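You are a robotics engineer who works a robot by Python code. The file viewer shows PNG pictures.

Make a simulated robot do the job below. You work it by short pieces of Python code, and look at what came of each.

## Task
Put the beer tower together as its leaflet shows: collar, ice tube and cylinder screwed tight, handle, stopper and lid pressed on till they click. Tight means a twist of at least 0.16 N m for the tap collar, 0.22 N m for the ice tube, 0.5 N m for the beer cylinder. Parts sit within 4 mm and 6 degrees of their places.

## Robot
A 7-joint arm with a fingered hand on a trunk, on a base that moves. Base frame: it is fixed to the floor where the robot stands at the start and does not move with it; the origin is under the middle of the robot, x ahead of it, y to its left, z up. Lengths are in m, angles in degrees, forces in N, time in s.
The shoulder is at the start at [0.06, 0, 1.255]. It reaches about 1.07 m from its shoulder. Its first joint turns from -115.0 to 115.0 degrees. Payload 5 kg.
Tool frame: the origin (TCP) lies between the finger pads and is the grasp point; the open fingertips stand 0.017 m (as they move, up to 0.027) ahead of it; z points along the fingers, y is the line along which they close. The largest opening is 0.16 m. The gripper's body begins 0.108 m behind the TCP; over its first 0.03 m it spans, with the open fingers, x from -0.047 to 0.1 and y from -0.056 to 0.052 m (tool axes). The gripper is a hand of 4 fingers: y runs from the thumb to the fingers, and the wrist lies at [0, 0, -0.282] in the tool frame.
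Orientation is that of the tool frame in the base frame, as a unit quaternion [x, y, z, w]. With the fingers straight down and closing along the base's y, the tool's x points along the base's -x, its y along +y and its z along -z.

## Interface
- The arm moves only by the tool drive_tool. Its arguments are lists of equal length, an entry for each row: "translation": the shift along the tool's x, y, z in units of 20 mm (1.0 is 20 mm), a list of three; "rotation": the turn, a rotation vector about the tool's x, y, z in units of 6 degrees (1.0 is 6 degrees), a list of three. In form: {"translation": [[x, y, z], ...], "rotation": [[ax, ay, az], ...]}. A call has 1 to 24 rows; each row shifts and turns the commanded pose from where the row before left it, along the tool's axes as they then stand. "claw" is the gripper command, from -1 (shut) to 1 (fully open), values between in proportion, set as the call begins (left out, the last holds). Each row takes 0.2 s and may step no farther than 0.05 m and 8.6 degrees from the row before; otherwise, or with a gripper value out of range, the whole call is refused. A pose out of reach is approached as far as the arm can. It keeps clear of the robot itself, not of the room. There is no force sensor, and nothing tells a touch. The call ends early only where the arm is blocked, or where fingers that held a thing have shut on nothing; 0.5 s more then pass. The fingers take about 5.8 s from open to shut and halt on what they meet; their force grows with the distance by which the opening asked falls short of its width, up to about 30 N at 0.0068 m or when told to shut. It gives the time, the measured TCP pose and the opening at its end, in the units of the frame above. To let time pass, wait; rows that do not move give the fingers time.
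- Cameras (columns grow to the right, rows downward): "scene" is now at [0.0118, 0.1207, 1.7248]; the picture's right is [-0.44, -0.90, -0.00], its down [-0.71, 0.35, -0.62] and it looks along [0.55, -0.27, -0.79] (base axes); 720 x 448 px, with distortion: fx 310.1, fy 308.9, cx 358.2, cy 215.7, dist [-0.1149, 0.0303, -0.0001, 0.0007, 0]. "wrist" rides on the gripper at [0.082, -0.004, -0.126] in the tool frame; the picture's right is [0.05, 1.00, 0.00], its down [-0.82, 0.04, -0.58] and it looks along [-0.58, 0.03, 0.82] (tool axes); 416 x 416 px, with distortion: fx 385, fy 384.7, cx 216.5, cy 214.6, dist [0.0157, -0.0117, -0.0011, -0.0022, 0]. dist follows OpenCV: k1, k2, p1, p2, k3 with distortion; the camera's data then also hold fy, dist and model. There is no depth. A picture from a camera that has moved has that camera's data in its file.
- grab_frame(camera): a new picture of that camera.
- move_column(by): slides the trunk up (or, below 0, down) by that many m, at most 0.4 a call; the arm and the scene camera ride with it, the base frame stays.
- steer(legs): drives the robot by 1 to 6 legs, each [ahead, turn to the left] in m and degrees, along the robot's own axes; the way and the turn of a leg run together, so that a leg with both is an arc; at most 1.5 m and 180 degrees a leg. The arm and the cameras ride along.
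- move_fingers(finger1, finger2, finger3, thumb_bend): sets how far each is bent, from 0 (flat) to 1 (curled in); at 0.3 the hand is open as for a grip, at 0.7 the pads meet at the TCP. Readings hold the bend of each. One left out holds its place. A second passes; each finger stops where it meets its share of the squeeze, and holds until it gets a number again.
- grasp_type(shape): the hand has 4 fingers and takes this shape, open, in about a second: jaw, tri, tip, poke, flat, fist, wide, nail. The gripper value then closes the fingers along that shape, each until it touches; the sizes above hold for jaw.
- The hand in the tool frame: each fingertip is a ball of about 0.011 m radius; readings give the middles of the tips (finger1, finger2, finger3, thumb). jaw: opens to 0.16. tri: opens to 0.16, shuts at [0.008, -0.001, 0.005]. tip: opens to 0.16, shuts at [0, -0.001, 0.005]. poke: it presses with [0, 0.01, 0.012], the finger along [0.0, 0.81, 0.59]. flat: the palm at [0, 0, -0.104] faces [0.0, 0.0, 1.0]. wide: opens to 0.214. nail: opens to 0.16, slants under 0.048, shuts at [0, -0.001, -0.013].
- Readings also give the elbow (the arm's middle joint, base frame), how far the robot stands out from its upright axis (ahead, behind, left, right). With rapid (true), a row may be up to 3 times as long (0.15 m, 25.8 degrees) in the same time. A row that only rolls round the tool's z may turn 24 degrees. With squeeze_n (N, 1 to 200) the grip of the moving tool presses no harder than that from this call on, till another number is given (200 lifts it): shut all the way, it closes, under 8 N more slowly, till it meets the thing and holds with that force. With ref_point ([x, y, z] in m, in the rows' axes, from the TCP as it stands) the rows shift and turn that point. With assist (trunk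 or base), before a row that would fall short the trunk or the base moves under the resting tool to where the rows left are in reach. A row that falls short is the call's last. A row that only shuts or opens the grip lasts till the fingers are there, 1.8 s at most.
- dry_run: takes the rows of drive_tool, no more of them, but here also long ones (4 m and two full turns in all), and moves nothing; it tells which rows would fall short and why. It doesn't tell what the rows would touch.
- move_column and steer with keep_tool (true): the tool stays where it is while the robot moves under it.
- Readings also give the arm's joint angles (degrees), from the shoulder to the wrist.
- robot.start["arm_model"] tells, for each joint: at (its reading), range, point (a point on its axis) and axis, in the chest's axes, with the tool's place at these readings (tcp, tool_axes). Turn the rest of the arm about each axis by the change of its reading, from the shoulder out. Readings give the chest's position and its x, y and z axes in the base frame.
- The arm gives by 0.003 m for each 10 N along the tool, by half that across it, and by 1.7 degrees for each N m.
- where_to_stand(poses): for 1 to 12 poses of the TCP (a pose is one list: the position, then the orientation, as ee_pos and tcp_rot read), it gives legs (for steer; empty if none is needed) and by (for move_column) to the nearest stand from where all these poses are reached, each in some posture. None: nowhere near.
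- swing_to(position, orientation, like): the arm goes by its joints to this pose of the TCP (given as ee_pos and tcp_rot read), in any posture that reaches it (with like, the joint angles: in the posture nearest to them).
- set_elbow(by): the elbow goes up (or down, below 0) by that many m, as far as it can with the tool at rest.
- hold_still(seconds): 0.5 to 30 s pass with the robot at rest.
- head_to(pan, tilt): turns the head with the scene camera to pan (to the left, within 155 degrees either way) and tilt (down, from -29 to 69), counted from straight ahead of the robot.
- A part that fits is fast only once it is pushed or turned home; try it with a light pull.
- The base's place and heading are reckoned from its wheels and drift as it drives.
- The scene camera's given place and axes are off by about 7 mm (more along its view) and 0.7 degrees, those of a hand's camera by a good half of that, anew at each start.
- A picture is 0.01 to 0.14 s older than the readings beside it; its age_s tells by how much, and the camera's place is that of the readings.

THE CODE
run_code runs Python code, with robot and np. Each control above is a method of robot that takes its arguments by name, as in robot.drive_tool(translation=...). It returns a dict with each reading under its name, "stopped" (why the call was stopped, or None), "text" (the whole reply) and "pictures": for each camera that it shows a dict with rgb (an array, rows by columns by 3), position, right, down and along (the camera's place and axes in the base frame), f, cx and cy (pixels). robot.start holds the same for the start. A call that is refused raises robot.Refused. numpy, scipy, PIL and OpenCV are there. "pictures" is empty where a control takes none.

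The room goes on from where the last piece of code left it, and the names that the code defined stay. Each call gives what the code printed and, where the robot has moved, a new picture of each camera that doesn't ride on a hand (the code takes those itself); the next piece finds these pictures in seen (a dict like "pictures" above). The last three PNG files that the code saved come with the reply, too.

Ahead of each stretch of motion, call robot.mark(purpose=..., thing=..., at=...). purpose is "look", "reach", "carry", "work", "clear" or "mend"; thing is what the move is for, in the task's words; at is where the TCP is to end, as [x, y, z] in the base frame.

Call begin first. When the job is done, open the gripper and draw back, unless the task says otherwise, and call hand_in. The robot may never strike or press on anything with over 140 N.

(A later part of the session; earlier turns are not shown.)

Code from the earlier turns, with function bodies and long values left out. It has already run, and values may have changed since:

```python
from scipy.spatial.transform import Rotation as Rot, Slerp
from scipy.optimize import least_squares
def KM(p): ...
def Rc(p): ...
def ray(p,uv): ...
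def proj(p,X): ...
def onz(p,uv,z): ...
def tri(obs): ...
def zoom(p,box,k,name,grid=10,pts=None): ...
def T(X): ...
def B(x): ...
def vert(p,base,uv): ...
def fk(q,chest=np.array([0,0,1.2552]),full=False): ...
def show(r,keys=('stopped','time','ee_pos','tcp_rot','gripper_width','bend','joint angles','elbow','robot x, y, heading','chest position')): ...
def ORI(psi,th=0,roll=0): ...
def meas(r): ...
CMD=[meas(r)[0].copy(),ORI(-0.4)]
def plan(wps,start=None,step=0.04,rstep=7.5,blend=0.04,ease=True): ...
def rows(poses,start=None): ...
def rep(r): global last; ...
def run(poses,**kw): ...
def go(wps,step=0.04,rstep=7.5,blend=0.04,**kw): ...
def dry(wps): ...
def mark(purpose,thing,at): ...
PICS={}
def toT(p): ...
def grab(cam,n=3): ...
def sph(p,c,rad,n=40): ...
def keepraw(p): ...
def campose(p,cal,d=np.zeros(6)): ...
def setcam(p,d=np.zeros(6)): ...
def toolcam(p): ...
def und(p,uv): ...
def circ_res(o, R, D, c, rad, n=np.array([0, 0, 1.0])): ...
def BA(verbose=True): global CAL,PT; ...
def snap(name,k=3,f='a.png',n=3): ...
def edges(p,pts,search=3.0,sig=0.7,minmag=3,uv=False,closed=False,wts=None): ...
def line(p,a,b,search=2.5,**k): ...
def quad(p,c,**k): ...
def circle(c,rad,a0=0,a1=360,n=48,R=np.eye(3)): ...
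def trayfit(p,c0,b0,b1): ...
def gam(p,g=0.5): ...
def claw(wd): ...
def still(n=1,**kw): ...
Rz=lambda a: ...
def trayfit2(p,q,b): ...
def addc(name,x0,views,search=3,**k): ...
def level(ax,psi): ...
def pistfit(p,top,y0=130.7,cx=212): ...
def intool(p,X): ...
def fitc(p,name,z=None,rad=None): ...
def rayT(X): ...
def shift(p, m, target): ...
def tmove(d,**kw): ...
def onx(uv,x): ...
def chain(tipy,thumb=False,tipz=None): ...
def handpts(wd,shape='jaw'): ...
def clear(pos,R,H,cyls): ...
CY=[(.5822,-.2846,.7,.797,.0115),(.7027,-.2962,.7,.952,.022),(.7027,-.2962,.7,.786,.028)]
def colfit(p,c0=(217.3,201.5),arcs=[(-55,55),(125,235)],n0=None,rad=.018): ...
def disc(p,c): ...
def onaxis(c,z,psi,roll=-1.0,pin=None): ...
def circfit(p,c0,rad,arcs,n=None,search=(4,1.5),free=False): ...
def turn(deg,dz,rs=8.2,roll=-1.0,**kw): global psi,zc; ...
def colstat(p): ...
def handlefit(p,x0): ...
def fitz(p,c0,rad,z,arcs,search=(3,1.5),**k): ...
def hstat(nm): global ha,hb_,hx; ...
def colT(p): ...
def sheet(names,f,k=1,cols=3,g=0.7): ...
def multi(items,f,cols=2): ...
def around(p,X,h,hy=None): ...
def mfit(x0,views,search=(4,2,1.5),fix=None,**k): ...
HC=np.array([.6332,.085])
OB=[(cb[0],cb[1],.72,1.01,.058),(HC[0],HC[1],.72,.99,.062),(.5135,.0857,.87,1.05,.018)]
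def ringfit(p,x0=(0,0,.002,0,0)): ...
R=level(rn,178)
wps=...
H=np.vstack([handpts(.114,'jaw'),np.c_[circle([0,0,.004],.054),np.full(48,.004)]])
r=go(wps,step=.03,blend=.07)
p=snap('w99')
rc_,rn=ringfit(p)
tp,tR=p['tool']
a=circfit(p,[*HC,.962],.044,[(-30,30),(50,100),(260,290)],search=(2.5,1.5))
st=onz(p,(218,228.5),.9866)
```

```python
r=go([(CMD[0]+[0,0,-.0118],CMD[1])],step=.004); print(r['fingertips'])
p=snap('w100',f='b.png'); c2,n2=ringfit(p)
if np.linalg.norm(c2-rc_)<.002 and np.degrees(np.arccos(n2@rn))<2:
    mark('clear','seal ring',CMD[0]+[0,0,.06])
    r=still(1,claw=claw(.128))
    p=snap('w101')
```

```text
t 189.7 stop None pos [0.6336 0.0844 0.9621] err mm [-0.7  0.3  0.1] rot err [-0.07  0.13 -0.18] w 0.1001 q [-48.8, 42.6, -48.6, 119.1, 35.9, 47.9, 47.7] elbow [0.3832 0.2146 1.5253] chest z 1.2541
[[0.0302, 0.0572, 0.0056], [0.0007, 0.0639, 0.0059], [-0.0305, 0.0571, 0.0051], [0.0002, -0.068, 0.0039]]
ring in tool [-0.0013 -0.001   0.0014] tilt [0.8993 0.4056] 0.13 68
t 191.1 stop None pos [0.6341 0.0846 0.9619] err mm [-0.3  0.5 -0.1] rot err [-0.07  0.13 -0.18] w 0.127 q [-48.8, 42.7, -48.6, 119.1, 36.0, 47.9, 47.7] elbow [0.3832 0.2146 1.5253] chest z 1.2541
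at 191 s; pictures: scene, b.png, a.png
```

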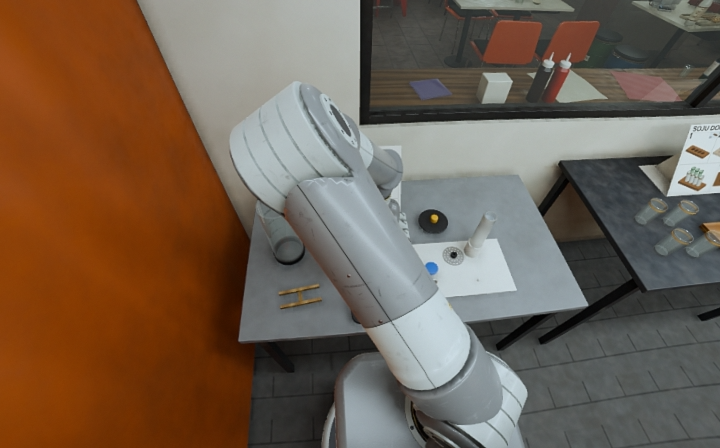

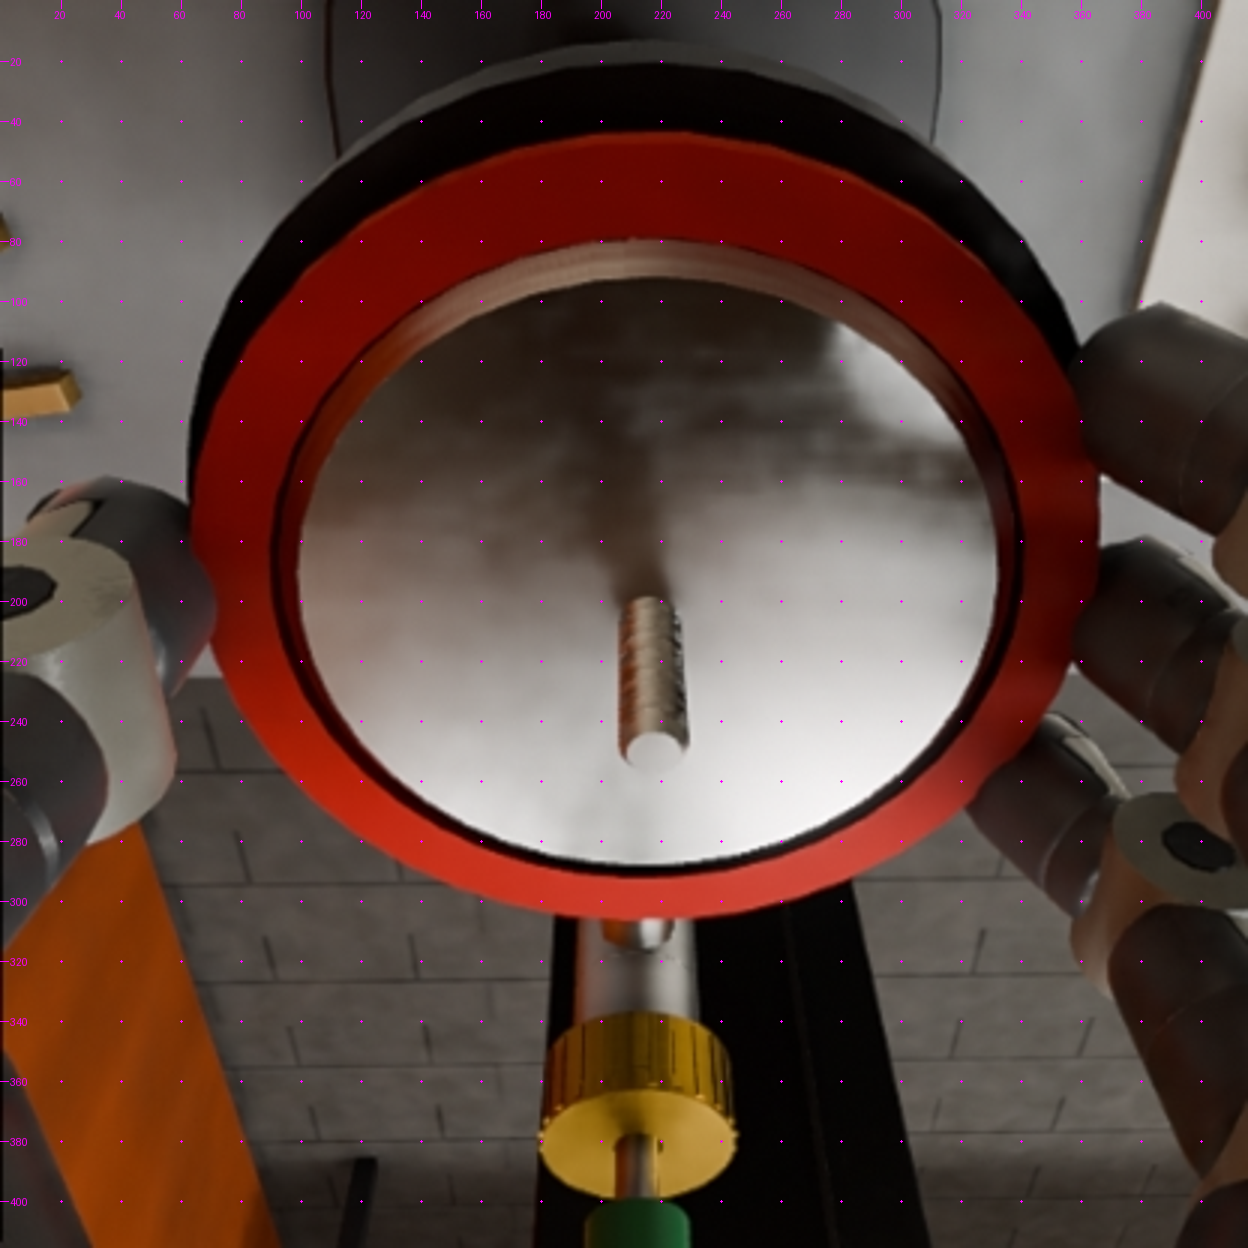

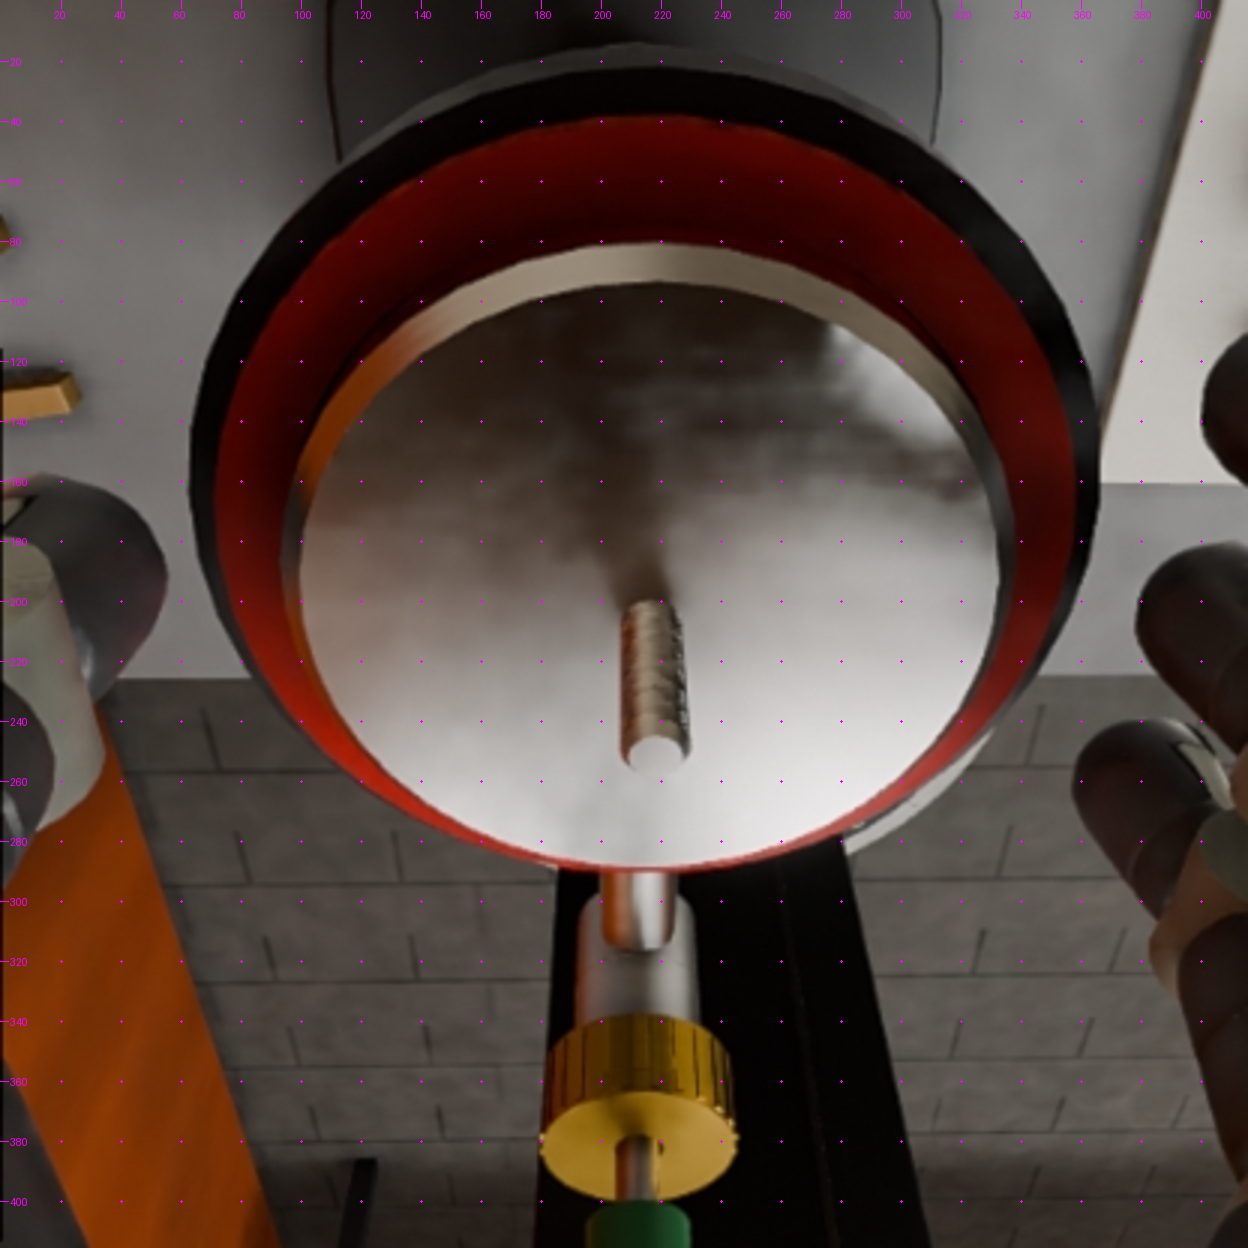

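```python
circfit(p,[*HC,.95],.057,[(0,360)],search=(3,1.5))
circfit(p,[*HC,.962],.044,[(0,360)],search=(2,1.5))
circfit(p,[*HC,.946],.062,[(-110,-50),(50,110),(-30,30)],search=(2,1.5))
print(tri([(PICS['w99'],(218,229)),(PICS['w101'],(218.3,251.3)),(PICS['w2'],(330,278))]))
SP=np.array([.6886,-.2214,.7427]); L=[]
for n,q in PICS.items():
    if n[0]!='w': continue
    d=(SP-q['position'])@q['along']
    if d<=0: continue
    uv=proj(q,SP)[0]
    if 10<uv[0]<406 and 10<uv[1]<406 and np.linalg.norm(SP-q['position'])<1.5*d: L.append(n); print(n,uv.round(),round(d,3))
multi([(gam(PICS[n],.7),around(PICS[n],SP,70,60),4,None) for n in L[:12]],'a.png',3)
```

```text
circ [0.6339 0.0846 0.9507] n 60 med 0.47
circ [0.633  0.0845 0.9619] n 60 med 0.08
circ [0.6329 0.0845 0.9455] n 30 med 0.1
(array([0.6324, 0.084 , 0.9872]), [0.0006, 0.0006, 0.0001])
w33 [280. 142.] 0.43
w34 [368. 212.] 0.255
w37 [396. 257.] 0.218
w38 [375. 222.] 0.243
w39 [101. 239.] 0.296
w48 [333. 312.] 0.509
w53 [ 87. 313.] 0.5
w54 [ 91. 315.] 0.501
w55 [326. 318.] 0.509
w60 [ 42. 297.] 0.482
w61 [281. 327.] 0.521
w68 [ 16. 287.] 0.468
w69 [324. 317.] 0.509
at 191 s; pictures: a.png
```

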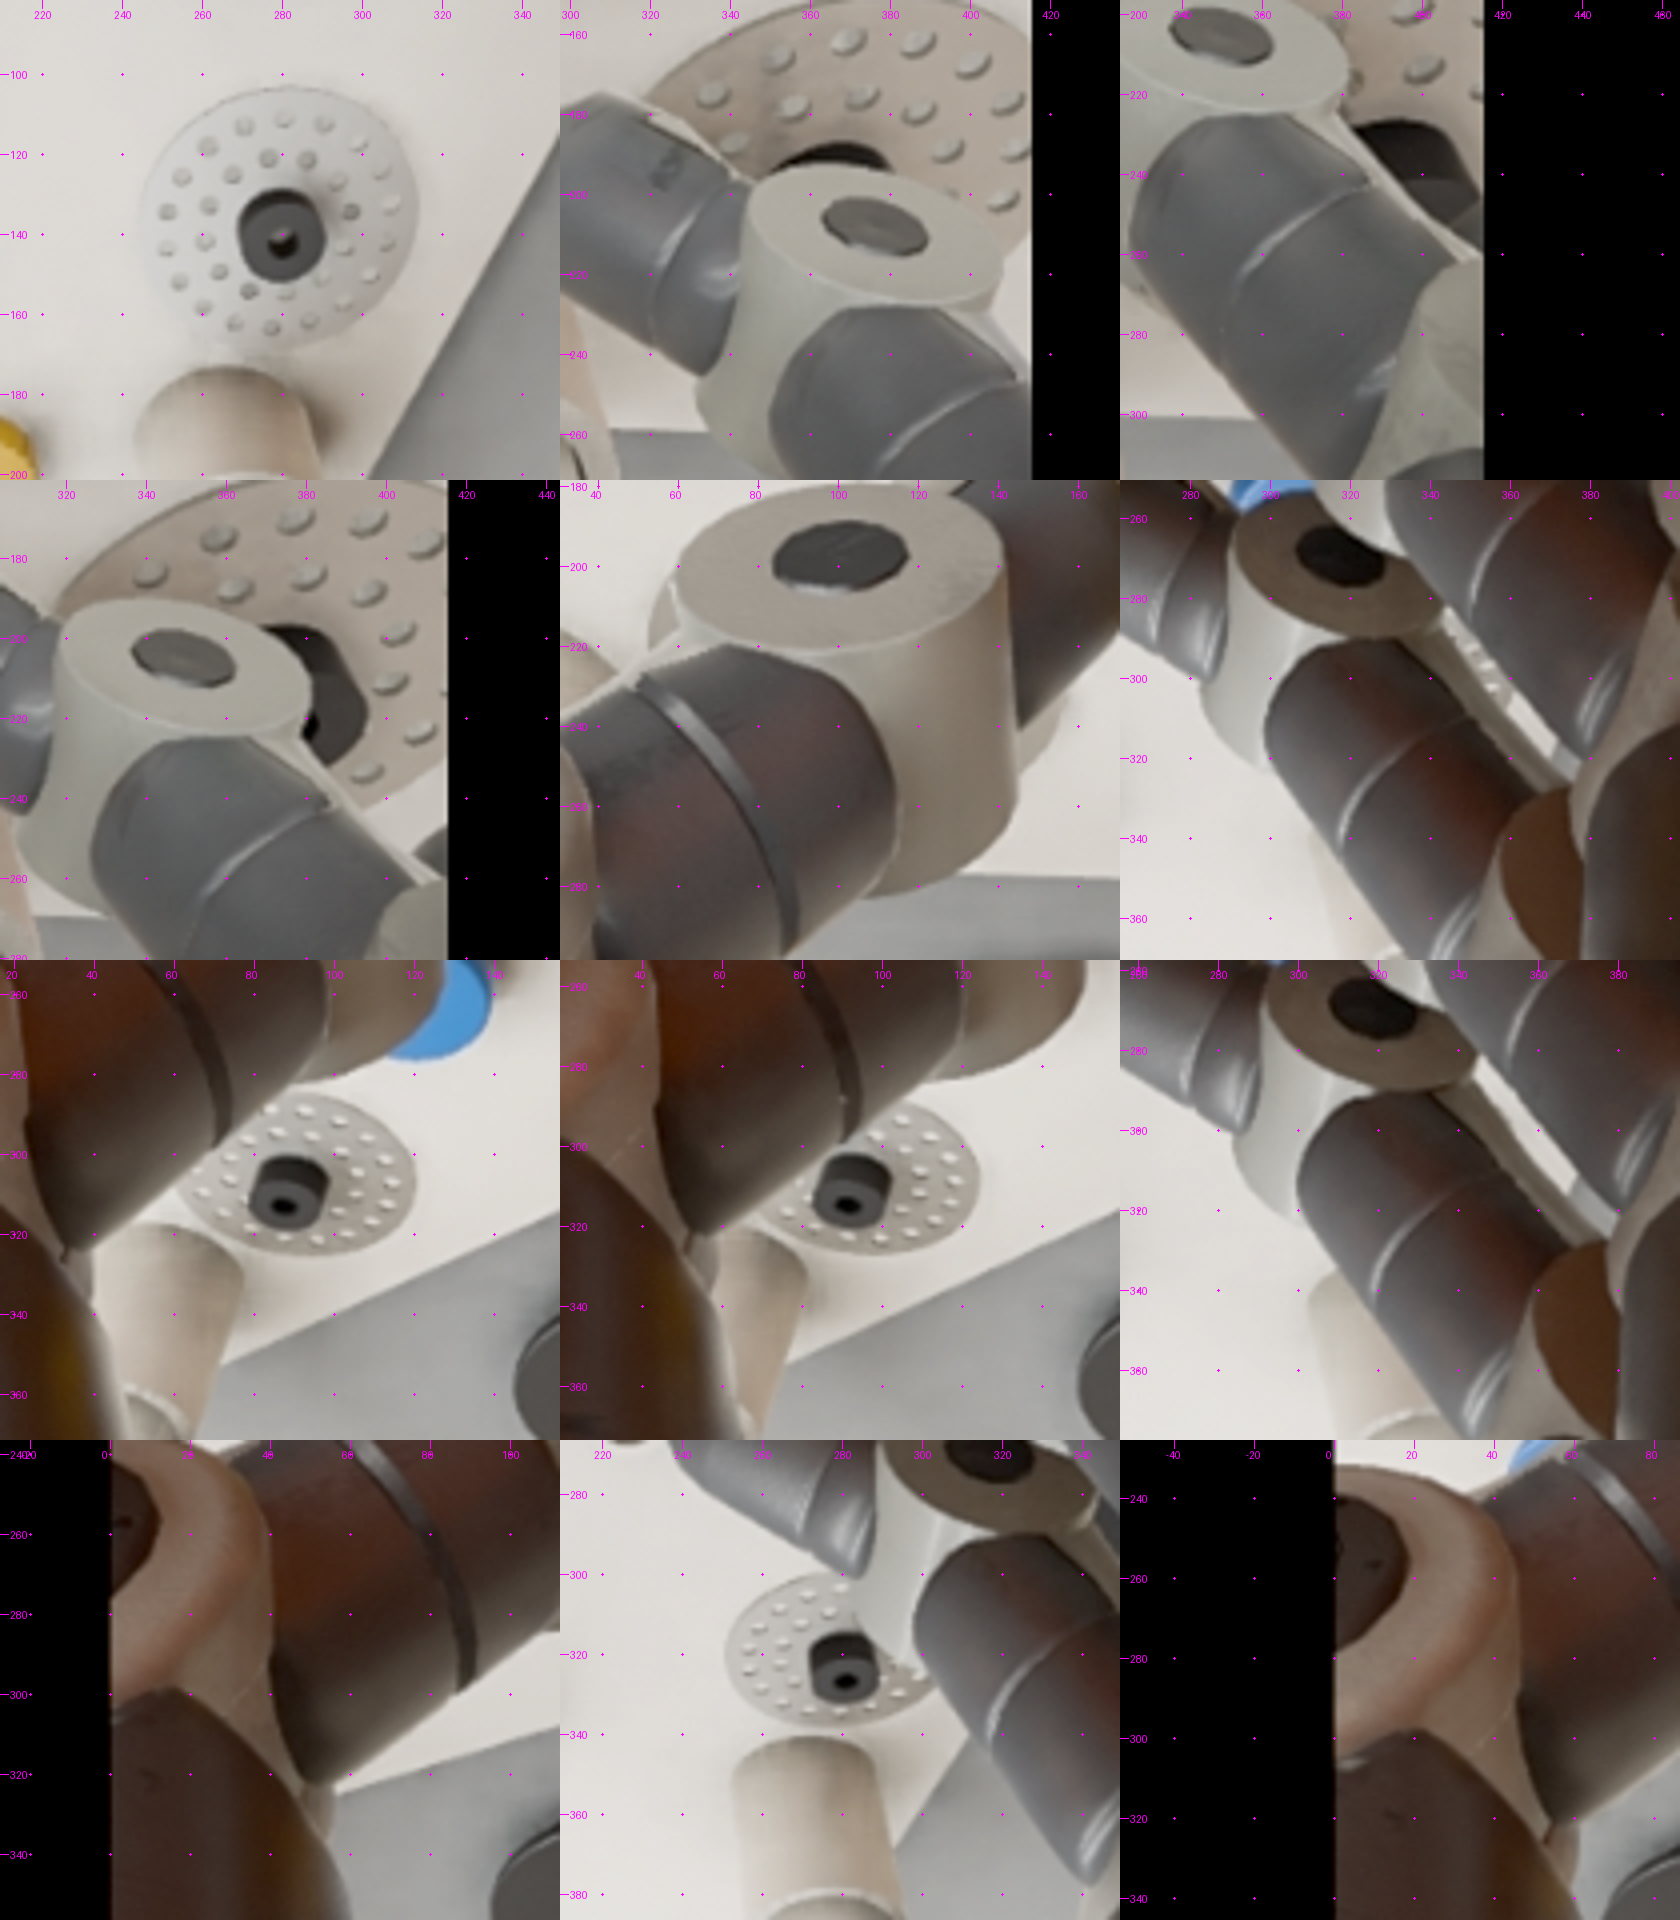

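```python
HC=np.array([.633,.0846])
hub=mfit([*SP,.012],{'w33':[(190,370)],'w53':[(210,390)],'w54':[(210,390)],'w61':[(210,390)],'w38':[(10,60)]},(2,1.5))
hubb=mfit([hub[0],hub[1],.731,.012],{'w33':[(10,190)],'w53':[(30,210)],'w54':[(30,150)],'w61':[(90,210)],'w38':[(90,130)],'w37':[(90,150)],'w34':[(110,170)]},(2,1.5),fix=[0,1])
disc=mfit([hub[0],hub[1],.731,.04],{'w53':[(270,480)],'w54':[(270,460)],'w61':[(130,330)],'w38':[(130,200)],'w34':[(150,200)]},(2,1.5))
def seenin(X,m=10):
    L=[]
    for n,q in PICS.items():
        if n[0]!='w': continue
        d=(np.array(X)-q['position'])@q['along']
        if d<=0: continue
        uv=proj(q,X)[0]
        if m<uv[0]<416-m and m<uv[1]<416-m and np.linalg.norm(X-q['position'])<1.5*d: L.append(n)
    return L
LP=np.array([.8495,-.1804,.745]); L=seenin(LP); print(L)
multi([(gam(PICS[n],.6),around(PICS[n],LP,70,50),4,circle(LP,.06,n=16)) for n in L[:12]],'a.png',3)
```

```text
mfit [ 0.6888 -0.2208  0.7431  0.0119] {'w33': (36, 0.24), 'w53': (36, 0.22), 'w54': (36, 0.26), 'w61': (36, 0.2), 'w38': (10, 0.35)}
mfit [ 0.6888 -0.2208  0.7319  0.0119] {'w33': (36, 0.34), 'w53': (36, 0.15), 'w54': (24, 0.2), 'w61': (24, 0.26), 'w38': (7, 0.26), 'w37': (11, 0.42), 'w34': (9, 0.46)}
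mfit [ 0.6889 -0.2208  0.73    0.0406] {'w53': (42, 0.2), 'w54': (38, 0.17), 'w61': (40, 0.18), 'w38': (8, 0.38), 'w34': (9, 0.35)}
['w2', 'w34', 'w37', 'w38', 'w39', 'w53', 'w54', 'w60', 'w61', 'w68']
at 191 s; pictures: a.png
```

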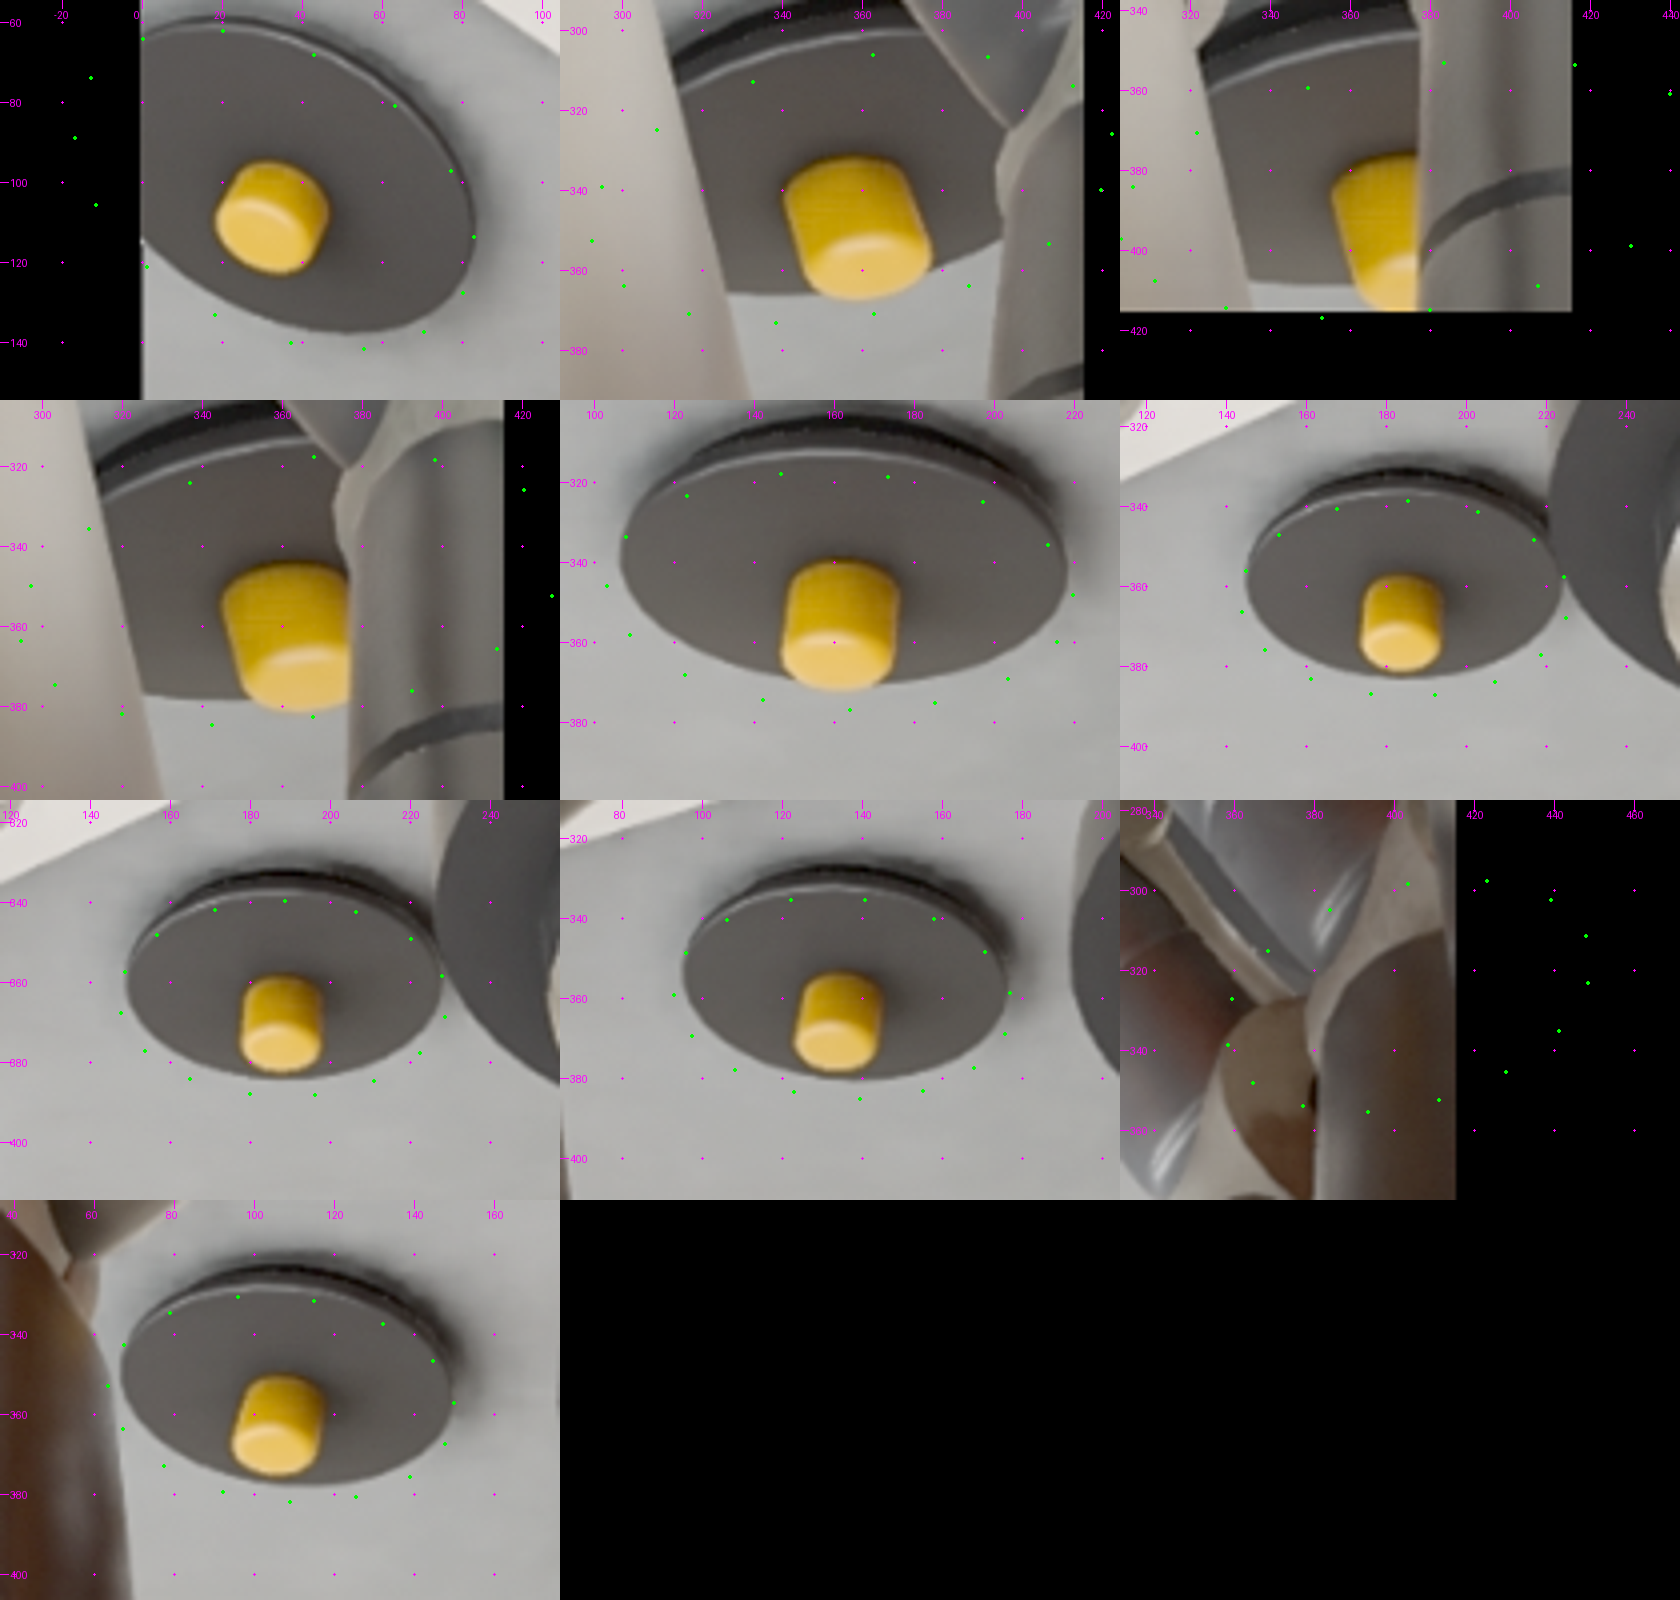

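```python
lid=mfit([.8495,-.1804,.738,.059],{'w2':[(20,130)],'w39':[(-70,-20),(30,100)],'w53':[(-120,-50),(-20,40)],'w54':[(-120,-50),(-20,40)],'w60':[(-120,40)],'w68':[(-120,40)]},(3,1.5))
SH=np.array([.6888,-.2208,.7431])
OB=[(*HC,.7,.962,.047),(*HC,.7,.95,.062),(*HC,.7,.988,.004),(.5135,.0857,.87,1.05,.018),CY[1],CY[2],(lid[0],lid[1],.7,lid[2],.06),(lid[0],lid[1],.7,.762,.015),(.637,-.123,.7,.752,.024),(.582,-.284,.7,.76,.005)]
R=ORI(280,7,-2); PINC=np.array([0,-.001,.0045]); g=SH+[0,0,.0015]-R@PINC
wps=[((.642,.07,1.045),ORI(190,0,-1)),((.675,-.16,1.02),ORI(274,7,-2)),(g+R@[0,0,-.05],R)]
ps=plan(wps,blend=.07); print(len(ps))
C=np.array([clear(a,b,handpts(max(.16-.0055*i,.04),'tip'),OB) for i,(a,b) in enumerate(ps)]); print(C.min(0),C.argmin(0)); print(clear(g,R,handpts(.04,'tip'),OB))
if C.min()>.012:
    mark('reach','strainer',g)
    rep(robot.grasp_type(shape='tip'))
    r=run(ps,claw=claw(.036),squeeze_n=20); print(r['fingertips'])
    p=snap('w102')
```

```text
mfit [ 0.8494 -0.1804  0.7383  0.0586] {'w2': (22, 0.09), 'w39': (24, 0.21), 'w53': (26, 0.07), 'w54': (26, 0.16), 'w60': (32, 0.07), 'w68': (32, 0.37)}
21
[0.0306 0.0249 0.0371 0.0644 0.026  0.0513 0.0654 0.0522 0.074  0.0812] [ 0  0  5  5 20 20 20 20 20 20]
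[0.144  0.129  0.187  0.2201 0.0199 0.0432 0.0158 0.0197 0.0644 0.0602]
t 192.0 stop None pos [0.6341 0.0846 0.9619] err mm [-0.3  0.5 -0.1] rot err [-0.07  0.13 -0.18] w 0.1577 q [-48.8, 42.7, -48.6, 119.1, 35.9, 47.9, 47.7] elbow [0.3832 0.2146 1.5253] chest z 1.2541
t 196.8 stop None pos [ 0.6848 -0.2139  0.7979] err mm [-2.   0.5 -0.8] rot err [-0.01  0.24 -0.36] w 0.0362 q [10.7, 59.5, -14.8, 99.3, 18.6, 21.6, -55.9] elbow [ 0.5221 -0.048   1.4187] chest z 1.2548
[[0.0295, 0.1252, -0.0153], [0.0002, 0.0277, 0.0057], [-0.03, 0.123, -0.0123], [0.0004, -0.0315, 0.0034]]
at 197 s; pictures: scene, a.png
```

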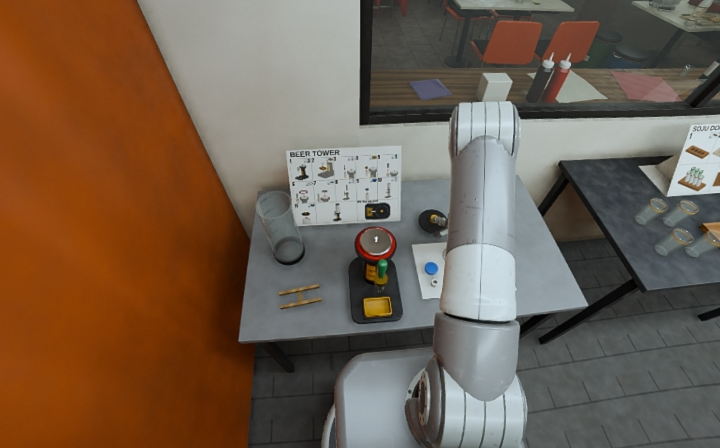

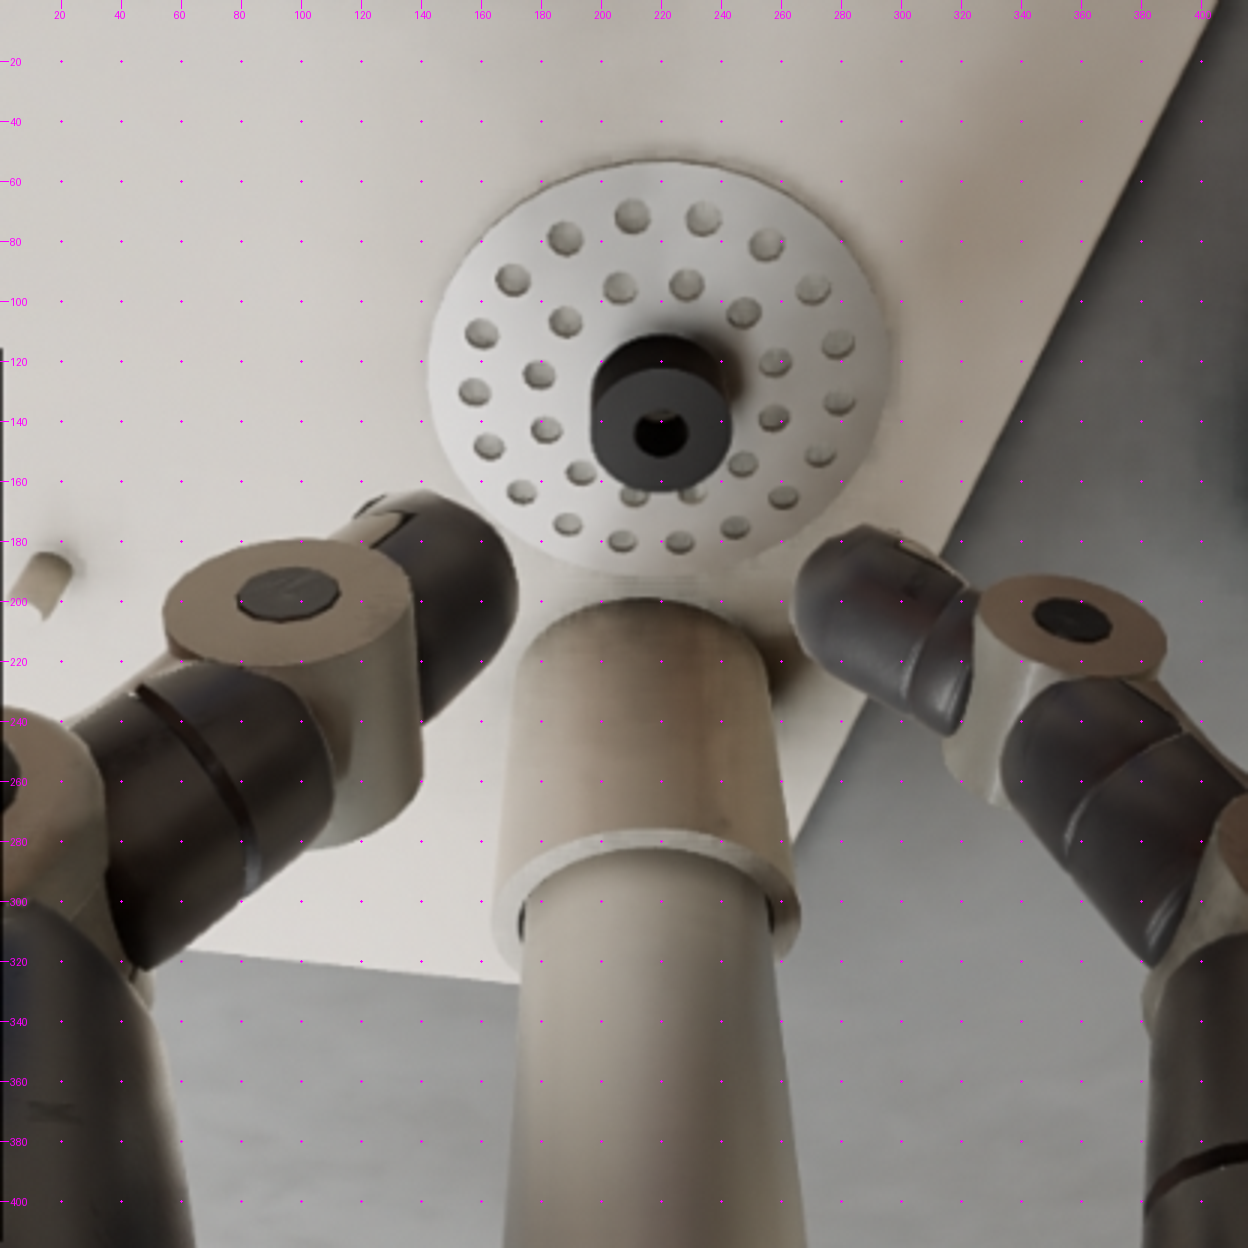

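```python
print(p['tool'][0]-CMD[0])
d_=circfit(p,[*SH[:2],.731],.04,[(0,200),(250,320)],search=(3,1.5))
hub=mfit([*SH,.012],{'w102':[(0,360)],'w33':[(190,370)],'w53':[(210,390)],'w54':[(210,390)],'w61':[(210,390)],'w38':[(10,60)]},(3,1.5))
h_=fitz(p,SH,.012,hub[2],[(0,360)]); fitz(p,h_,.0045,hub[2],[(150,410)],search=(1.5,1.5))
x=np.array([*h_[:2],.731]); circfit(p,x,.012,[(20,180)],search=(2,1.5))
print(vert(p,h_+.012*np.array([np.cos(np.radians(100)),np.sin(np.radians(100)),0]),(220,110.8)))
zoom(p,(130,40,310,200),7,'a.png',pts=np.vstack([circle(h_,.012,n=24),circle([*h_[:2],.731],.012,n=24),circle([*h_[:2],.731],.04,n=24)]))
```

```text
[-0.0003 -0.0012 -0.0015]
circ [ 0.6904 -0.2221  0.7291] n 40 med 0.09
mfit [ 0.6901 -0.2213  0.7422  0.0119] {'w102': (72, 0.14), 'w33': (36, 0.58), 'w53': (36, 0.23), 'w54': (36, 0.1), 'w61': (36, 0.31), 'w38': (9, 0.52)}
fitz [ 0.6902 -0.2213  0.0119] 60 0.07
fitz [ 0.6902 -0.2214  0.0044] 43 0.03
circ [ 0.6916 -0.2259  0.7211] n 26 med 0.16
[ 0.6879 -0.2095  0.7306]
at 197 s; pictures: a.png
```

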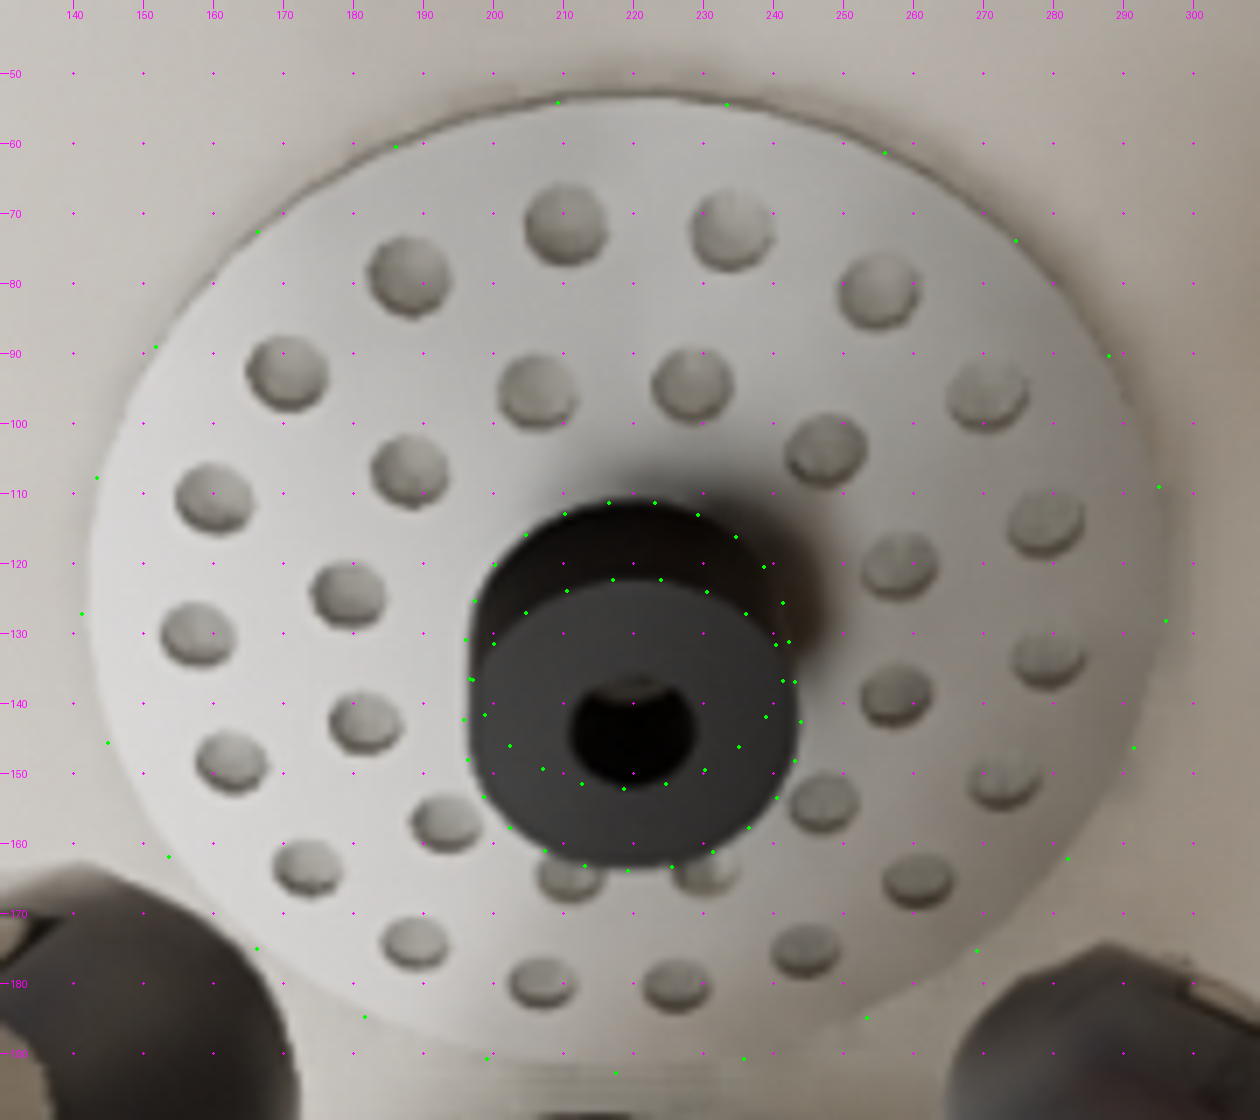

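```python
off=p['tool'][0]-CMD[0]
g=np.array([h_[0],h_[1],.7427])-R@PINC-off
mark('reach','strainer',g)
r=go([(g,R)],step=.015)
r=still(1,claw=claw(.014),squeeze_n=5); print(r['fingertips'])
p=snap('w103')
```

```text
t 198.1 stop None pos [ 0.6885 -0.2188  0.7495] err mm [-2.7  0.6  0.8] rot err [ 0.15  0.29 -0.36] w 0.0361 q [12.3, 66.0, -13.2, 94.3, 19.2, 19.5, -55.2] elbow [ 0.5364 -0.063   1.3766] chest z 1.2549
t 199.4 stop None pos [ 0.6897 -0.219   0.7494] err mm [-1.5  0.4  0.7] rot err [ 0.15  0.29 -0.36] w 0.0236 q [12.4, 66.1, -13.2, 94.4, 19.2, 19.4, -55.2] elbow [ 0.5331 -0.0642  1.3766] chest z 1.2548
[[0.0297, 0.1055, -0.001], [0.0004, 0.0184, 0.0049], [-0.0299, 0.1109, -0.0039], [0.0007, -0.0236, 0.0034]]
at 199 s; pictures: scene, a.png
```

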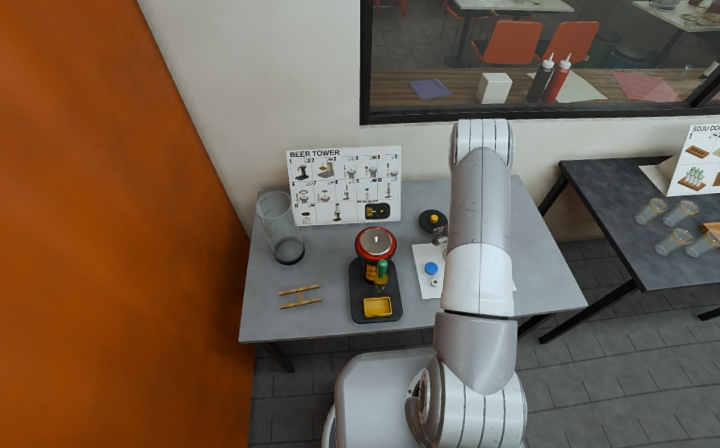

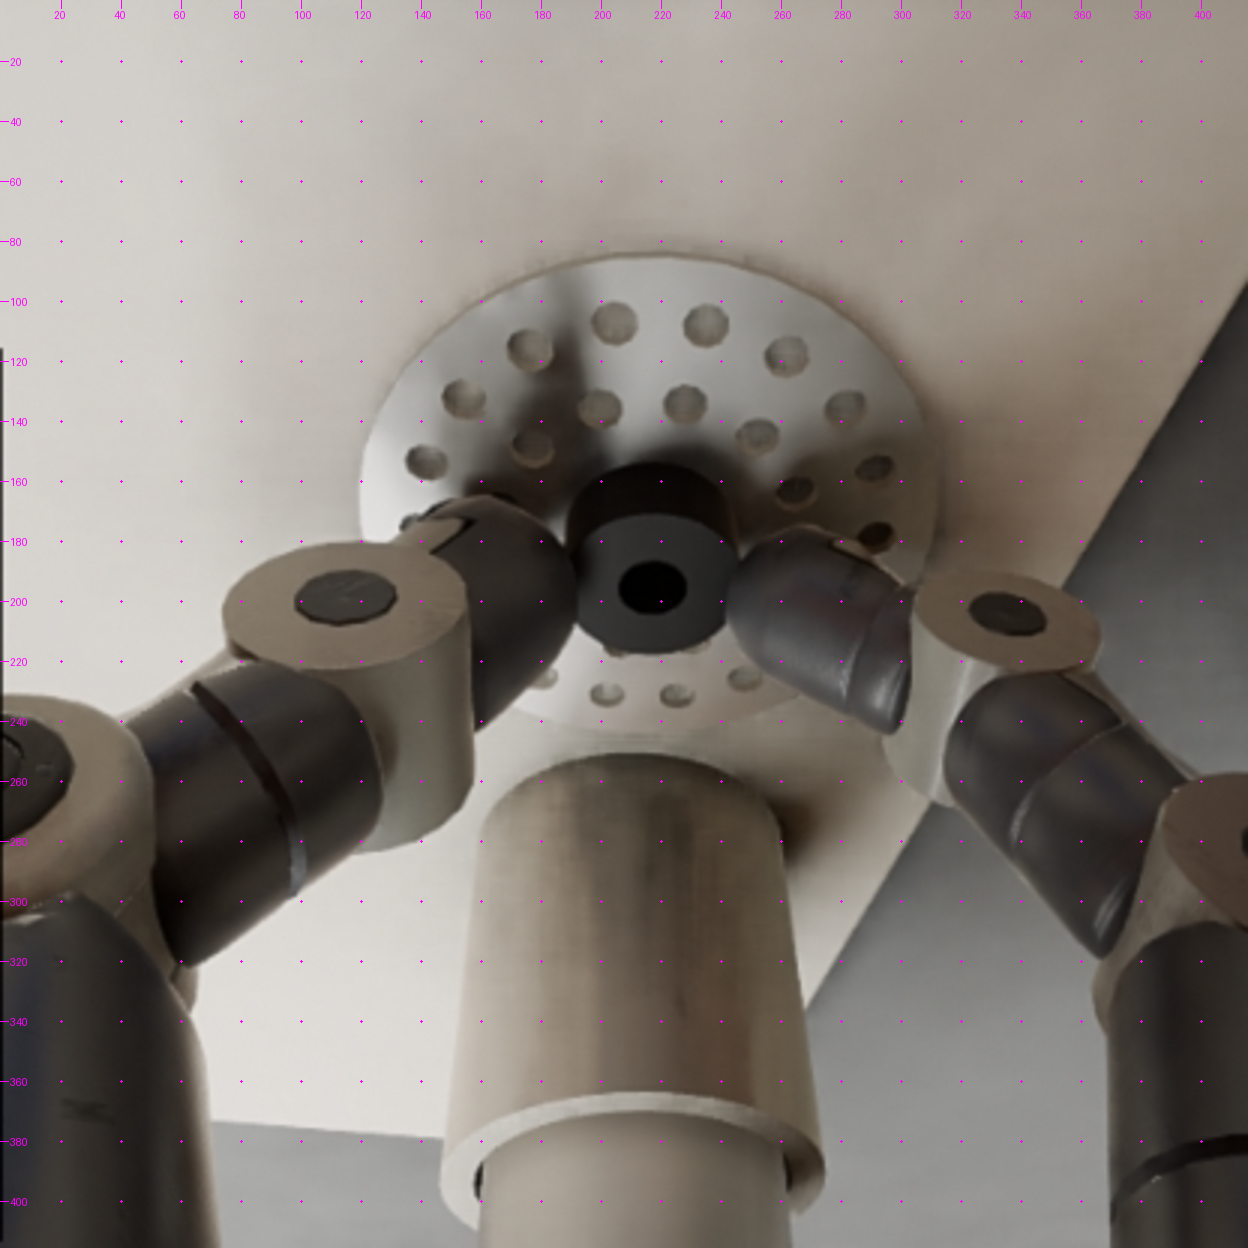

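```python
def strfit(p,x0):
    q=toolcam(p); x=np.array(x0,float)
    fr=lambda x: Rot.from_rotvec([x[3],x[4],0]).as_matrix()
    for sr in(5,2,1.5):
        Rr=fr(x); E=[]
        for rad,dz,arcs in((.012,0,[(-60,60),(130,230)]),(.0045,0,[(0,360)]),(.012,.0118,[(-60,50)]),(.04,.012,[(-80,80),(165,195)])):
            e=np.vstack([edges(q,circle(x[:3]+dz*Rr[:,2],rad,a,b,max(4,int((b-a)/8)),Rr),sr,minmag=1.5) for a,b in arcs]); E.append((rad,dz,und(q,e)))
        so=least_squares(lambda y:np.concatenate([circ_res(q['position'],Rc(q),D,y[:3]+dz*fr(y)[:,2],rad,fr(y)[:,2]) for rad,dz,D in E]),x,x_scale=1e-3,loss='cauchy',f_scale=.5); x=so.x
    print('hub top in tool',x[:3],'tilt',np.degrees(x[3:]),np.median(np.abs(so.fun)).round(2),len(so.fun)); return x,fr(x)[:,2]
sx,sn=strfit(p,[0,-.002,.007,np.radians(2),np.radians(7)])
mark('carry','strainer',(HC[0],HC[1],.983))
r=go([(CMD[0]+[0,.006,.032],CMD[1])],step=.009); print(r['fingertips'])
p=snap('w104'); sx,sn=strfit(p,sx)
```

```text
hub top in tool [-0.0003 -0.0006  0.0077] tilt [1.8857 6.6442] 0.09 108
t 200.8 stop stopped in row 5: the held thing left the tool; the commanded pose is now the measured one pos [ 0.6894 -0.2143  0.7814] err mm [-1.8 -0.9  0.7] rot err [ 0.09  0.18 -0.45] w 0.0155 q [11.1, 61.9, -14.0, 97.4, 18.3, 20.8, -54.8] elbow [ 0.5269 -0.0556  1.4039] chest z 1.2548
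time: 200.8
ee_pos: [0.5342, -0.4856, 0.7814]
tcp_rot: [0.793, 0.605, -0.038, 0.049]
gripper_width: 0.0155
shape: tip
bend: [0.02, 0.67, 0.02, 0.66]
fingertips: [[0.0304, 0.1239, -0.0137], [0.0, 0.0176, 0.0051], [-0.0296, 0.1242, -0.0148], [0.0001, -0.0186, 0.004]]
joint angles: [11.1, 61.9, -14.0, 97.4, 18.3, 20.8, -54.8]
elbow: [0.454, -0.2731, 1.4039]
joints allow a turn about the tool's z of: [270.0, -180.0]
trunk travel left (down, up): [-0.864, 0.126]
robot x, y, heading: [0.1175, -0.0231, -25.6]
stands out: [0.717, 0.302, 0.345, 0.345]
chest position: [0.1178, -0.0251, 1.2548]
chest axes: [[0.9035, -0.4285, -0.0001], [0.4285, 0.9035, 0.0001], [0.0, -0.0001, 1.0]]
head pan, tilt: [-4.0, 52.0]
stopped in row 5: the held thing left the tool; the commanded pose is now the measured one
[[0.0304, 0.1239, -0.0137], [0.0, 0.0176, 0.0051], [-0.0296, 0.1242, -0.0148], [0.0001, -0.0186, 0.004]]
hub top in tool [-0.0016  0.0001  0.0116] tilt [-4.8609  4.3547] 0.4 80
at 201 s; pictures: scene, a.png
```

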